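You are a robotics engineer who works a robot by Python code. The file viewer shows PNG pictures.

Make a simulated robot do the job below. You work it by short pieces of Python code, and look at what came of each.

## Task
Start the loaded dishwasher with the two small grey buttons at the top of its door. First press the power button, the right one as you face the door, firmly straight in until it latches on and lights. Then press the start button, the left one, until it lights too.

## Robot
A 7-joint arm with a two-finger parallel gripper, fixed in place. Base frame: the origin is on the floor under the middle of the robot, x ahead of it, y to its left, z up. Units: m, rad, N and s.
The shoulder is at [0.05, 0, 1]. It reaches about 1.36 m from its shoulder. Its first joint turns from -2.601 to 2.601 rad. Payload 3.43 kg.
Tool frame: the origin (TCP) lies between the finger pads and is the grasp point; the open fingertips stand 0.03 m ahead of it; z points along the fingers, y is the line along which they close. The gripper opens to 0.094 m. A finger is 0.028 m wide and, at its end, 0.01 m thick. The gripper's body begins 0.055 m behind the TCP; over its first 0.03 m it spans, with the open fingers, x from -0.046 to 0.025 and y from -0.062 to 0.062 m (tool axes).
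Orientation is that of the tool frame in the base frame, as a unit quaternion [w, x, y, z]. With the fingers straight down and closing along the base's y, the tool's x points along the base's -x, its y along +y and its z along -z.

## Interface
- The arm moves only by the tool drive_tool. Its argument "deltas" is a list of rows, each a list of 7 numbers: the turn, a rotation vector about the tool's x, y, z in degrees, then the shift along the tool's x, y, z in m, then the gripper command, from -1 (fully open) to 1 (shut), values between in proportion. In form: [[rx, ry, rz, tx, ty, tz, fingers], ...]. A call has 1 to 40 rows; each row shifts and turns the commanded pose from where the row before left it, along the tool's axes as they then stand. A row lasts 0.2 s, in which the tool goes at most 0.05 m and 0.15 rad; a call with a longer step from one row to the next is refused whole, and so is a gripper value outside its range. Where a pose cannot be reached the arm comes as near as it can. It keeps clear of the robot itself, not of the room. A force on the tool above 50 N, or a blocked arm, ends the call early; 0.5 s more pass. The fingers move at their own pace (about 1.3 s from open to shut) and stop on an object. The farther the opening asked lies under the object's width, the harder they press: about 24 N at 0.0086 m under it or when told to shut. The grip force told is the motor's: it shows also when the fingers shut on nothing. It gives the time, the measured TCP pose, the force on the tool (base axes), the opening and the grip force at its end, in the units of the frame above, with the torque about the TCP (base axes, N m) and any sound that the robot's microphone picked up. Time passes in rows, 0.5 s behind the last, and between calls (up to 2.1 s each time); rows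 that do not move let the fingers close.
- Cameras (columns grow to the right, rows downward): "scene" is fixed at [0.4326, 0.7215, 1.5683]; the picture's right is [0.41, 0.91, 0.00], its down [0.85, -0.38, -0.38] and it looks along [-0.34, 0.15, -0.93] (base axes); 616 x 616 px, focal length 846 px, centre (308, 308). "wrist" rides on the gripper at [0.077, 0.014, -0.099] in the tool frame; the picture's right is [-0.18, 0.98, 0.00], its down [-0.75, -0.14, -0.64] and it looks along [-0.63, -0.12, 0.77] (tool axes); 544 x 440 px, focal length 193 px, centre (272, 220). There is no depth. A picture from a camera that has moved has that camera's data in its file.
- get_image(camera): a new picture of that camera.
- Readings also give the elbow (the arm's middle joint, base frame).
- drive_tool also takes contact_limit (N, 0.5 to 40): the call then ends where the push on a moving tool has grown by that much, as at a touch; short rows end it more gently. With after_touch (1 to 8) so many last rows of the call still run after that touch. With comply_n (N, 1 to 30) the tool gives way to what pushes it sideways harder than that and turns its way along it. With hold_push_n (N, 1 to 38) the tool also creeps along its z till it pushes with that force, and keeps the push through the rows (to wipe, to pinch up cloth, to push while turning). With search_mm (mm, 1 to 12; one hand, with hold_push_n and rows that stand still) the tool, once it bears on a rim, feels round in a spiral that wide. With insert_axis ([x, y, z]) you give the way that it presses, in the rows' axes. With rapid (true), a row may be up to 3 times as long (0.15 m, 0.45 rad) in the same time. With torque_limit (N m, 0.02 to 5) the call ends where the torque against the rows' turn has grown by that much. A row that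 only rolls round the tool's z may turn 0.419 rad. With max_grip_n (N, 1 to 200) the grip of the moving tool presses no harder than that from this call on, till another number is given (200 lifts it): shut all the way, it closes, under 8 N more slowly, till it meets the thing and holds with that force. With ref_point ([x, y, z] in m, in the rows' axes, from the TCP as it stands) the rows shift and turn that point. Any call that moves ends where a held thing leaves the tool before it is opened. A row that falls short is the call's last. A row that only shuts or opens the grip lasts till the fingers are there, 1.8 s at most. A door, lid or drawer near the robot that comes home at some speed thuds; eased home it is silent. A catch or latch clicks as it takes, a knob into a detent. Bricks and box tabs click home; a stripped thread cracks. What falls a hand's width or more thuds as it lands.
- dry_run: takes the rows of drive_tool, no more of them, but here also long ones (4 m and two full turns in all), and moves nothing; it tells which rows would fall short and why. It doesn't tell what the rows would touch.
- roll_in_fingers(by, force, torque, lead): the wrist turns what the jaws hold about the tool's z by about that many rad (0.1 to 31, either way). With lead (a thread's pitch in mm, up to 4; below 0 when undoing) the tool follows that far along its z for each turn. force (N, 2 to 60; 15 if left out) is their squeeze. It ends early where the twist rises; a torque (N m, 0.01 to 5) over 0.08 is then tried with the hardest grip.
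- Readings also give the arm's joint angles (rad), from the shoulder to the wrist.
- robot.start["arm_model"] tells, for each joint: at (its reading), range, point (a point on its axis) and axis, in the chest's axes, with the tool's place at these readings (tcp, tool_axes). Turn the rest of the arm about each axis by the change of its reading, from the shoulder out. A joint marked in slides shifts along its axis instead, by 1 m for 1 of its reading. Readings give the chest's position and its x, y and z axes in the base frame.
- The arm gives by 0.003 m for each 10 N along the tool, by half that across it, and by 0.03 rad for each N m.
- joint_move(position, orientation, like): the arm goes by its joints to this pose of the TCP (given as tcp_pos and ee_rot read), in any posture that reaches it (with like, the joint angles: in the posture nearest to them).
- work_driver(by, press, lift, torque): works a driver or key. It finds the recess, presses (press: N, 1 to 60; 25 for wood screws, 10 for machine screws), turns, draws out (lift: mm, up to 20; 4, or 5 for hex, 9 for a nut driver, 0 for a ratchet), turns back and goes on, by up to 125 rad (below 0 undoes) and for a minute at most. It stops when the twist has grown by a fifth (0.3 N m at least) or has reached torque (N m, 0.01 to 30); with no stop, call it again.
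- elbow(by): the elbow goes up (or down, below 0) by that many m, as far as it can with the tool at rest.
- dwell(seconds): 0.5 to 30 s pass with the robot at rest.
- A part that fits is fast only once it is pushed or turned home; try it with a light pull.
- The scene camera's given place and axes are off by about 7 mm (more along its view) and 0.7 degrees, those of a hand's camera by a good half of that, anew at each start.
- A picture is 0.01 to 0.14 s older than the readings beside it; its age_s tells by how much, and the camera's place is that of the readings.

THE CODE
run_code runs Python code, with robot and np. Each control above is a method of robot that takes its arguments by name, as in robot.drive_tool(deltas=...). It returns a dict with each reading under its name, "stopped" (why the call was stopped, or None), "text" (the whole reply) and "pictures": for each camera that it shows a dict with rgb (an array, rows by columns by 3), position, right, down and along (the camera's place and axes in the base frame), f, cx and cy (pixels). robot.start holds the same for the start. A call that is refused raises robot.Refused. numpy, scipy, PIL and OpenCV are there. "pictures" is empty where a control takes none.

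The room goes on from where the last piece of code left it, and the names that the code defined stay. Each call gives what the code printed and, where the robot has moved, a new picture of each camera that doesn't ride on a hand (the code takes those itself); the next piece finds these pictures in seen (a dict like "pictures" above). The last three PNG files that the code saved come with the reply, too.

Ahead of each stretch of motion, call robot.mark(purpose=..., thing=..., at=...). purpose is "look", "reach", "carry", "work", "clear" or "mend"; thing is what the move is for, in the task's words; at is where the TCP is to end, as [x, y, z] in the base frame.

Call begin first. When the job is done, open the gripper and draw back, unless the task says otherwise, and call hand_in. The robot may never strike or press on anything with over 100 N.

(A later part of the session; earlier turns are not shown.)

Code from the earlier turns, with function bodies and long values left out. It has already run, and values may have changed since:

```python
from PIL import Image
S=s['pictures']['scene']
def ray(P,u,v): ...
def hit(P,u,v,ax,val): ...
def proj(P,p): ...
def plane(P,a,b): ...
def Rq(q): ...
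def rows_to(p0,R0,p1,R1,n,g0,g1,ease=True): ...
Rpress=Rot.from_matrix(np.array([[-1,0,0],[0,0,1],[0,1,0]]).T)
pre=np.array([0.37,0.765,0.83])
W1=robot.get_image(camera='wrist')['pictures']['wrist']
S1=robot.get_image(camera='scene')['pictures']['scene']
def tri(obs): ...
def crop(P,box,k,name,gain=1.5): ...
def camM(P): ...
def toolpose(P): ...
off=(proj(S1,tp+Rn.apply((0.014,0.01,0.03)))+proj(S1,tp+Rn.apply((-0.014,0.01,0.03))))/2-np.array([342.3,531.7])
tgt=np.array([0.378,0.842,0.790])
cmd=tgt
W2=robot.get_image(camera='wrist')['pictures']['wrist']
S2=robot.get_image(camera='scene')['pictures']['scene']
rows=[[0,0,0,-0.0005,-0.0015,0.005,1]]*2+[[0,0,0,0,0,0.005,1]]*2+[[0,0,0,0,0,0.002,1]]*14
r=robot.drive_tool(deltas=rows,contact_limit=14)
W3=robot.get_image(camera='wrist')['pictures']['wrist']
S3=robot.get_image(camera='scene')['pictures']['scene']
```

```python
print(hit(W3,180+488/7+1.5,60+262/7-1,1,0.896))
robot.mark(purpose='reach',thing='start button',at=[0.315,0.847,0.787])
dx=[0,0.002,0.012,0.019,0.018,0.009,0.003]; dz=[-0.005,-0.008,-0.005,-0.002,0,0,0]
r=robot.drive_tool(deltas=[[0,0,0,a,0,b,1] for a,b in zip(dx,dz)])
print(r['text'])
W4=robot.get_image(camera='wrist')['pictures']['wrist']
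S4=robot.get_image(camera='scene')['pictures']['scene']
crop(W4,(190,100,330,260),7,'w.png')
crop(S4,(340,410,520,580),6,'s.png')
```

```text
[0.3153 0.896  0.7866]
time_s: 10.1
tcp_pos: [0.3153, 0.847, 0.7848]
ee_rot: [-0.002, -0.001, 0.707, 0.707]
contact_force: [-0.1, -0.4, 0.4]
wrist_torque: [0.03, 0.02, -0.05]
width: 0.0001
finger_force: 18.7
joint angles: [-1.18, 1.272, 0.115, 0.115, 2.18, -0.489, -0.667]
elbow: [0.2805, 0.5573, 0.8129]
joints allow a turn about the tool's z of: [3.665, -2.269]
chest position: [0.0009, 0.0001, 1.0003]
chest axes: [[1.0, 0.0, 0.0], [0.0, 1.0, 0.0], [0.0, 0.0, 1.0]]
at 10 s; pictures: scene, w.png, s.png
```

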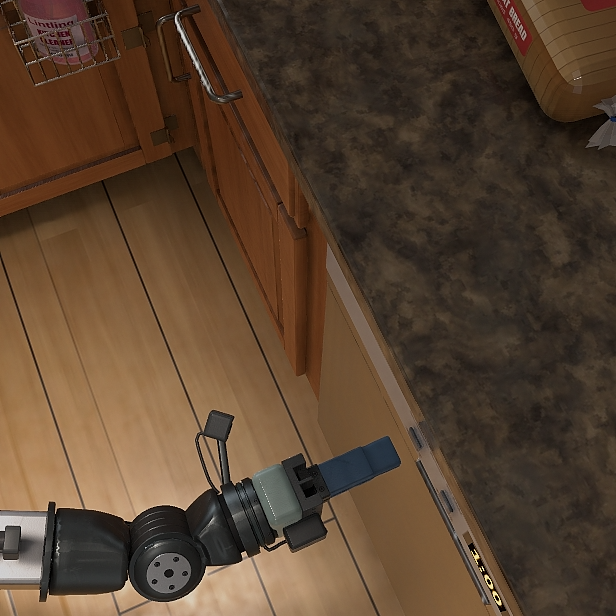

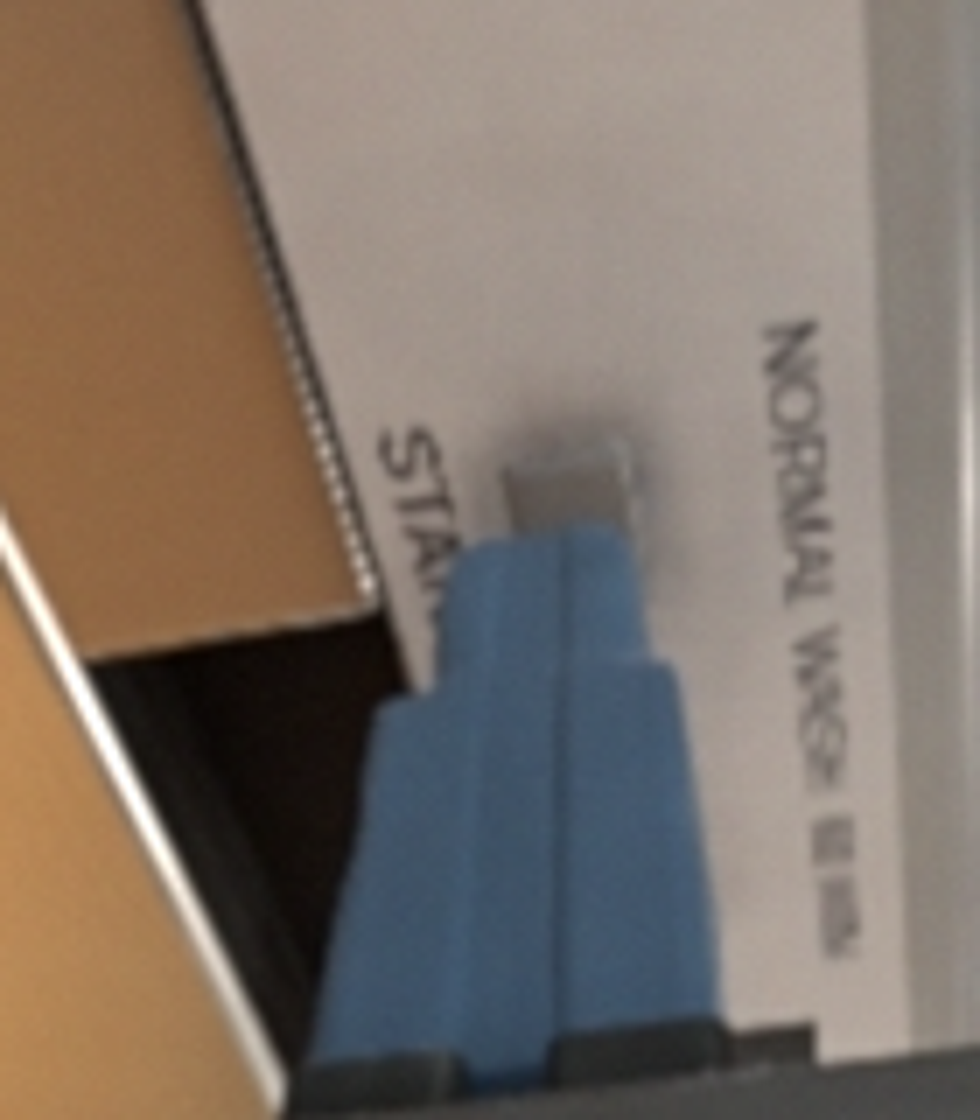

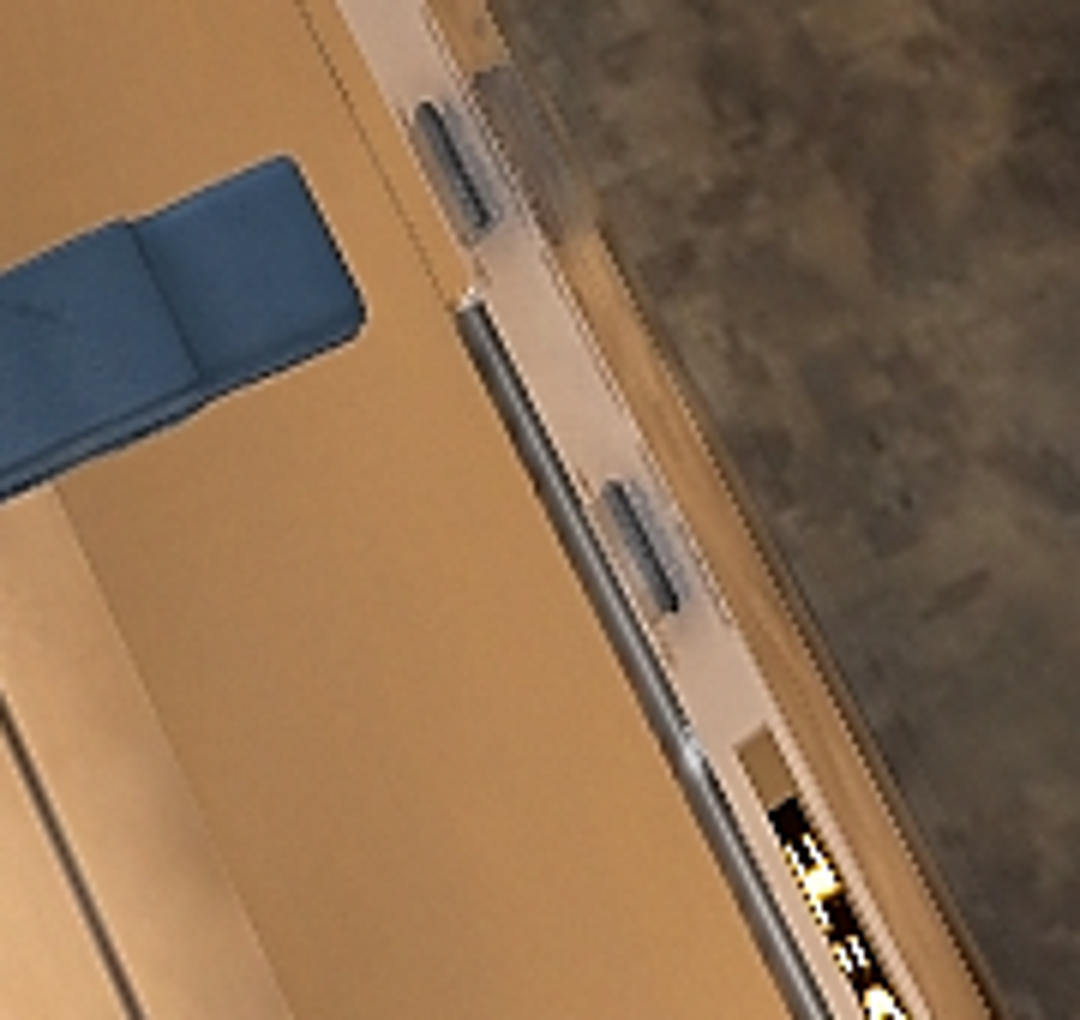

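```python
A=np.mean([P['rgb'].astype(float) for P in (S,S1,robot.start['pictures']['scene'])],0)
B=np.mean([robot.get_image(camera='scene')['pictures']['scene']['rgb'].astype(float) for _ in range(2)]+[S4['rgb'].astype(float)],0)
box=(395,415,515,616)
ims=[Image.fromarray(np.clip(X,0,255).astype(np.uint8)).crop(box).resize((480,804),Image.BICUBIC) for X in (A*1.5,B*1.5,128+(B-A)*4)]
o=Image.new('RGB',(1440,804))
for i,im in enumerate(ims):o.paste(im,(480*i,0))
o.save('s.png')
Image.fromarray(W4['rgb']).resize((1088,880),Image.LANCZOS).save('w.png')
```

```text
at 10 s; pictures: s.png, w.png
```

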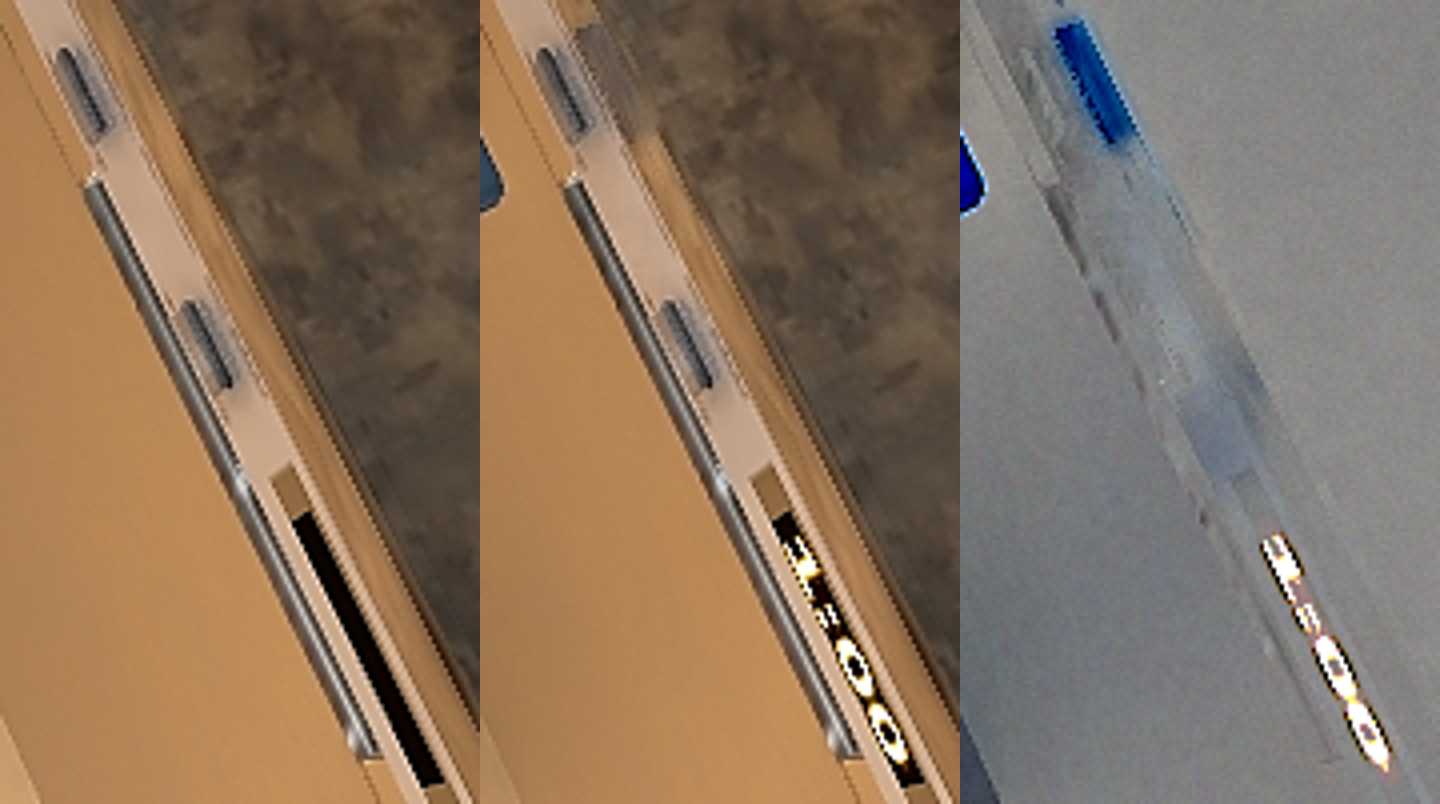

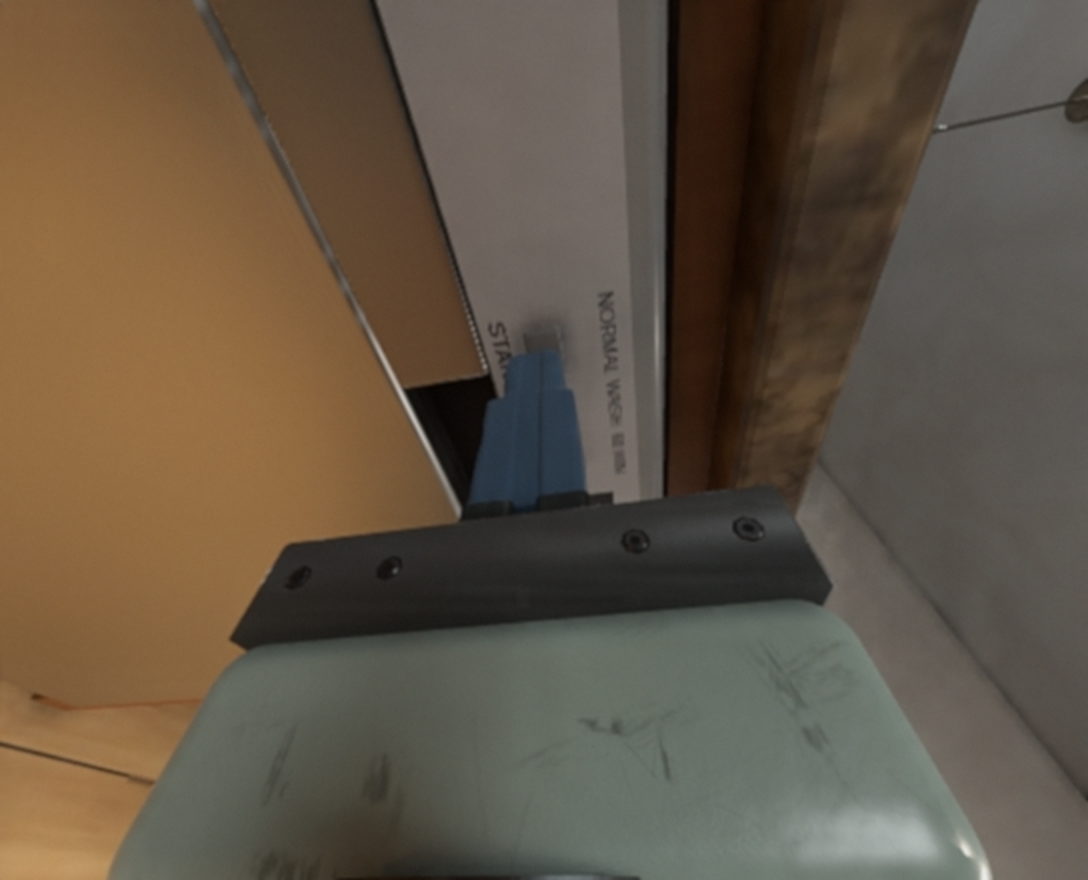

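```python
robot.mark(purpose='work',thing='start button',at=[0.315,0.868,0.787])
rows=[[0,0,0,0,0.0007,0.005,1]]*2+[[0,0,0,0,0,0.004,1]]+[[0,0,0,0,0,0.002,1]]*10
r=robot.drive_tool(deltas=rows,contact_limit=14)
print(r['text'])
W5=robot.get_image(camera='wrist')['pictures']['wrist']
S5=robot.get_image(camera='scene')['pictures']['scene']
crop(W5,(190,100,330,260),7,'w.png')
crop(S5,(340,410,540,616),5,'s.png')
```

```text
time_s: 12.7
tcp_pos: [0.3154, 0.8671, 0.7888]
ee_rot: [-0.002, -0.001, 0.707, 0.707]
contact_force: [-0.4, -2.6, 0.4]
wrist_torque: [0.03, 0.03, -0.06]
width: 0.0001
finger_force: 18.9
joint angles: [-1.19, 1.285, 0.124, 0.124, 2.176, -0.475, -0.66]
elbow: [0.2816, 0.5802, 0.818]
joints allow a turn about the tool's z of: [3.665, -2.269]
chest position: [0.0009, 0.0001, 1.0003]
chest axes: [[1.0, 0.0, 0.0], [0.0, 1.0, 0.0001], [0.0, -0.0001, 1.0]]
heard: click
stopped in row 11: the force on the tool changed by as much as was asked; the commanded pose now lies on the row's line, as far along as the tool got
at 14 s; pictures: scene, w.png, s.png
```

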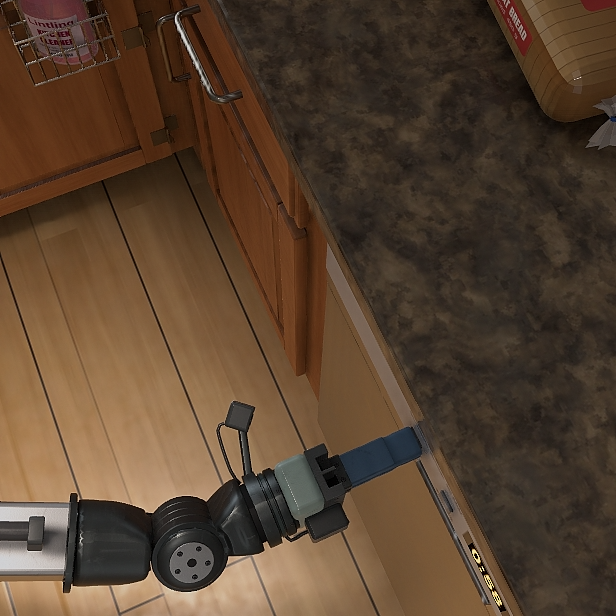

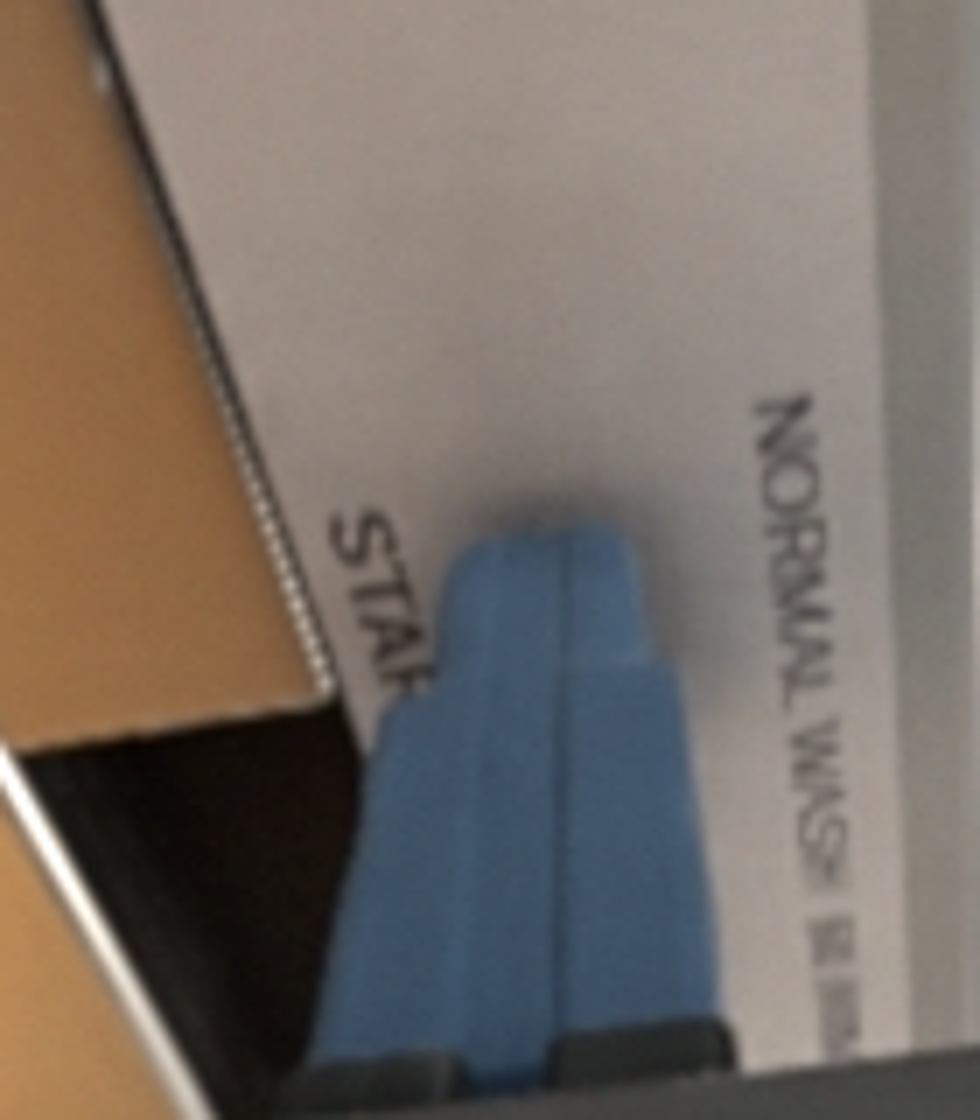

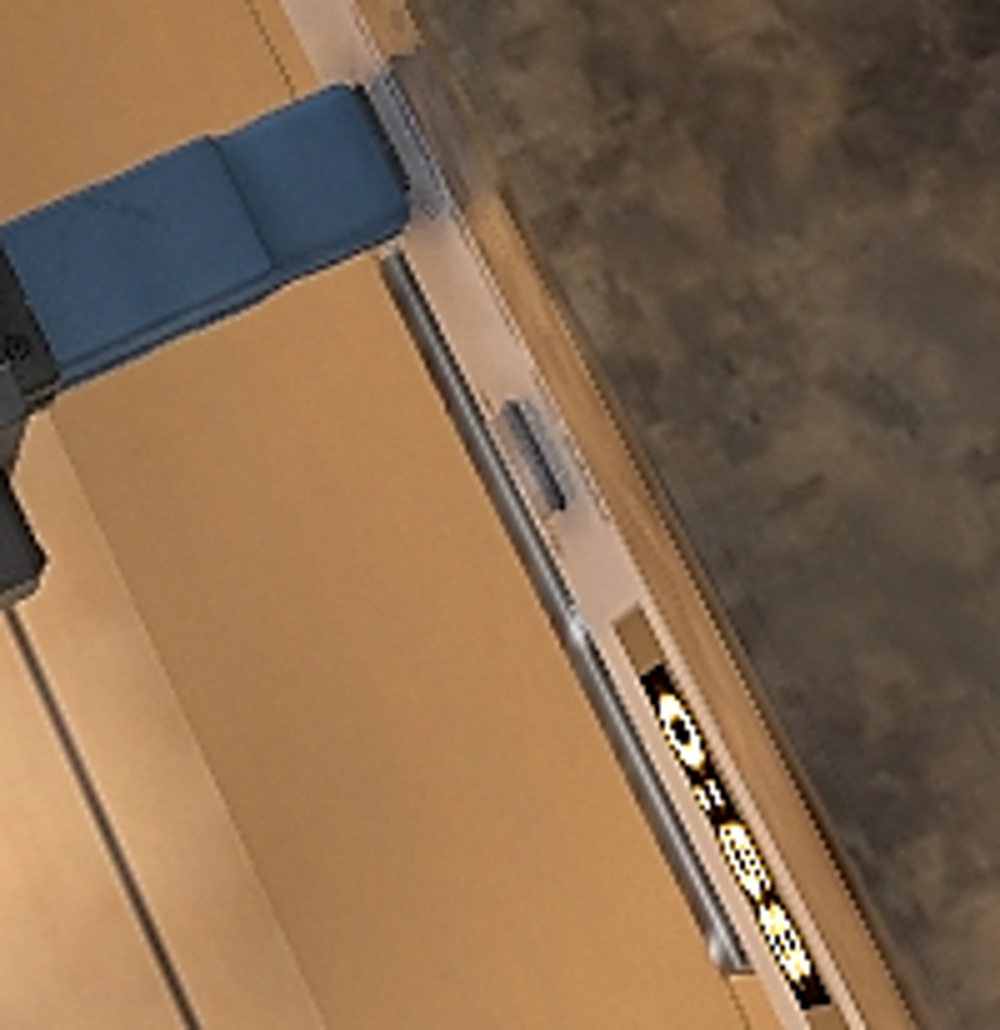

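```python
a=np.array([0.315,0.867,0.788]);b=np.array([0.315,0.735,0.788])
rows=rows_to(a,Rpress,b,Rpress,8,1,1)
for row,g in zip(rows,[1,1,0.5,0,-0.5,-1,-1,-1]): row[6]=g
d=robot.dry_run(deltas=rows)['text'];print(d)
assert 'every row is in reach' in d
robot.mark(purpose='clear',thing='start button',at=b.tolist())
r=robot.drive_tool(deltas=rows)
print(r['text'])
W6=robot.get_image(camera='wrist')['pictures']['wrist']
S6=robot.get_image(camera='scene')['pictures']['scene']
crop(W6,(190,100,350,280),6,'w.png')
crop(S6,(340,410,540,616),5,'s.png',1.0)
```

```text
every row is in reach
time_s: 18.2
tcp_pos: [0.3157, 0.7347, 0.788]
ee_rot: [-0.002, -0.001, 0.707, 0.707]
contact_force: [-0.3, 0.8, 1.0]
wrist_torque: [-0.02, 0.0, 0.03]
width: 0.0938
finger_force: 0.1
joint angles: [-1.11, 1.23, 0.066, 0.066, 2.157, -0.569, -0.665]
elbow: [0.2726, 0.4536, 0.8204]
joints allow a turn about the tool's z of: [3.665, -2.269]
chest position: [0.0009, 0.0001, 1.0003]
chest axes: [[1.0, 0.0, 0.0], [0.0, 1.0, 0.0], [0.0, 0.0, 1.0]]
at 19 s; pictures: scene, w.png, s.png
```

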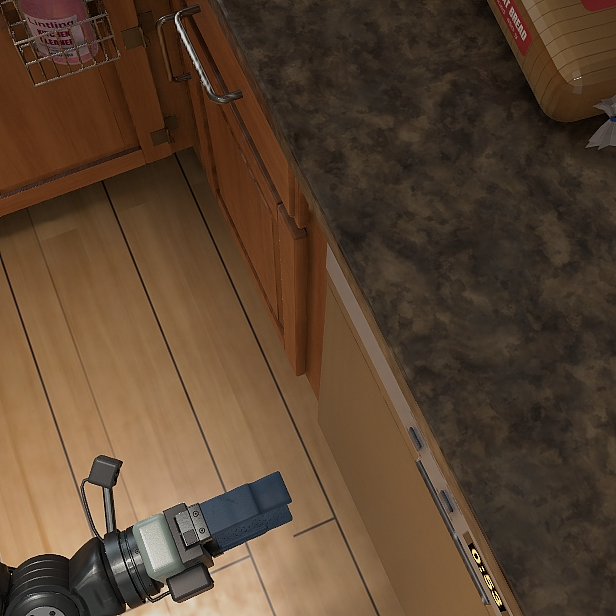

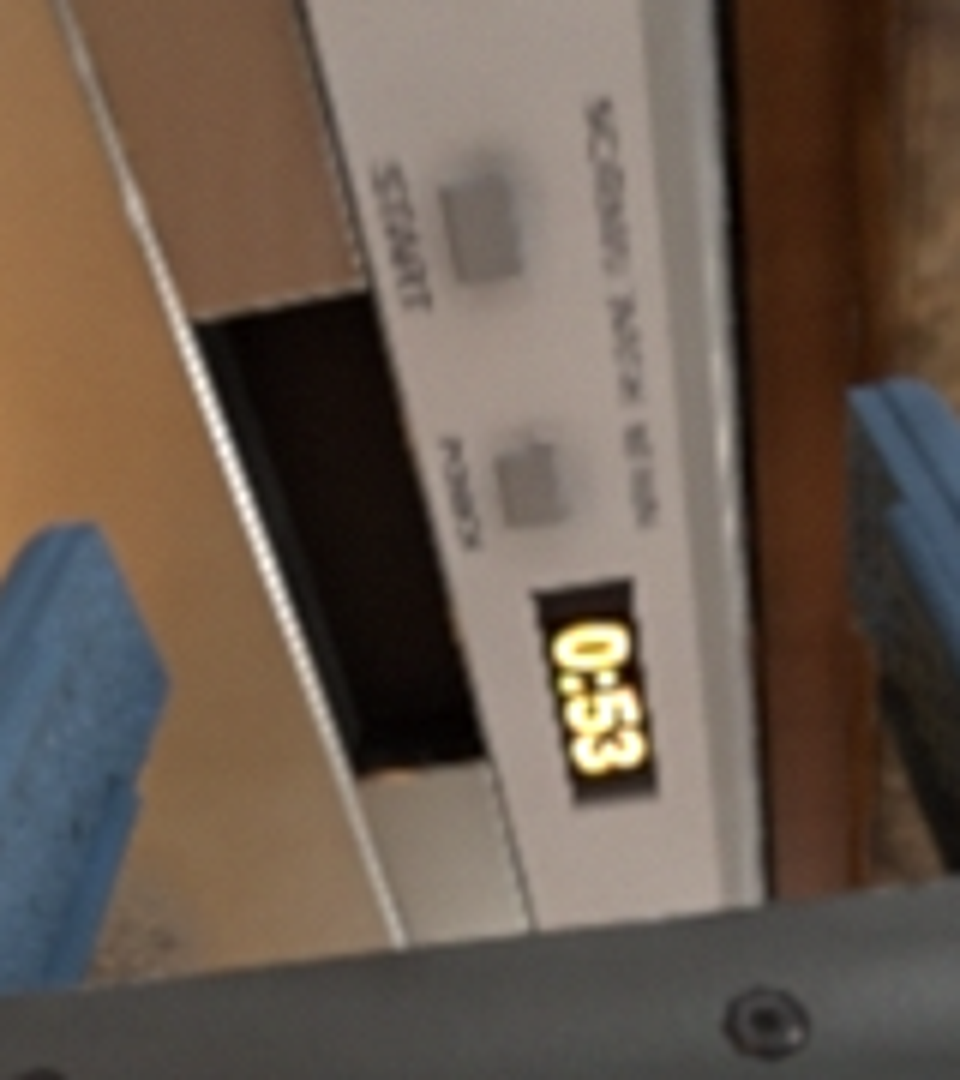

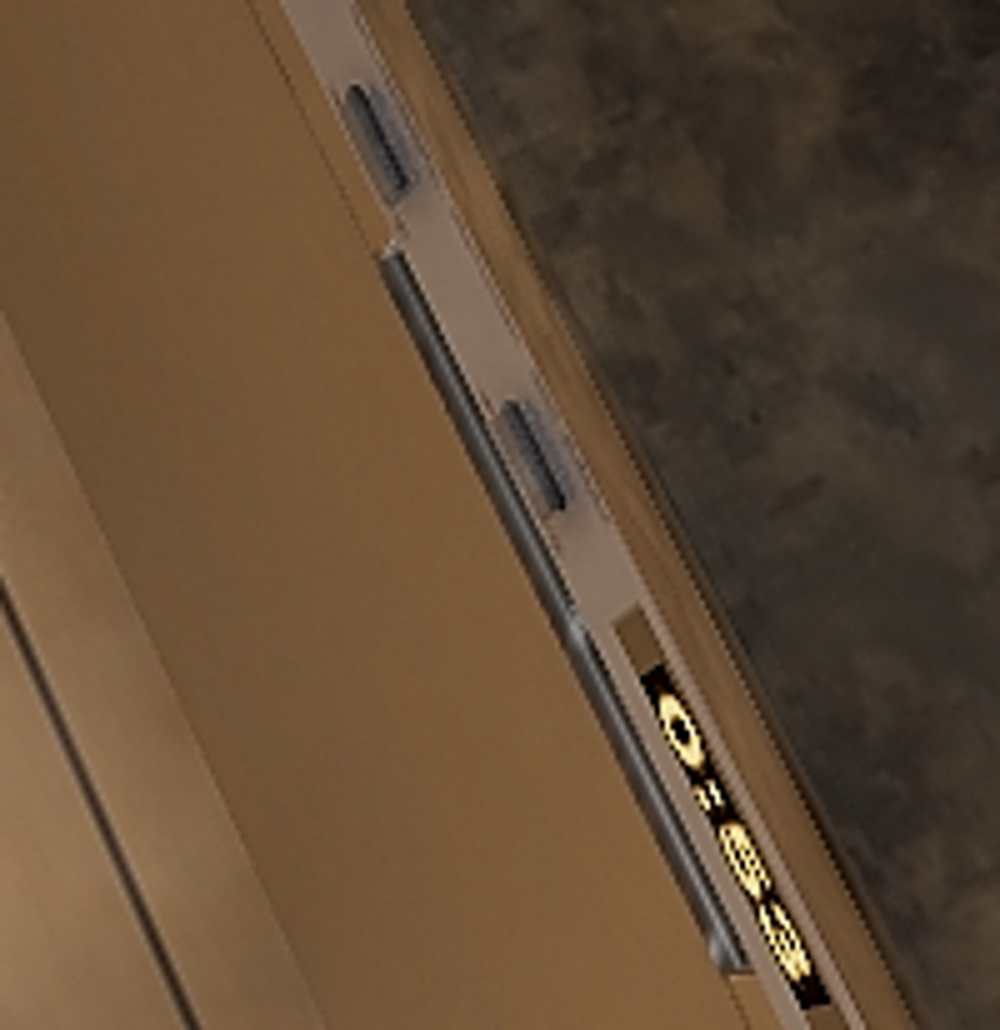

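Request:
hand_in()

```text
Handed in.
```

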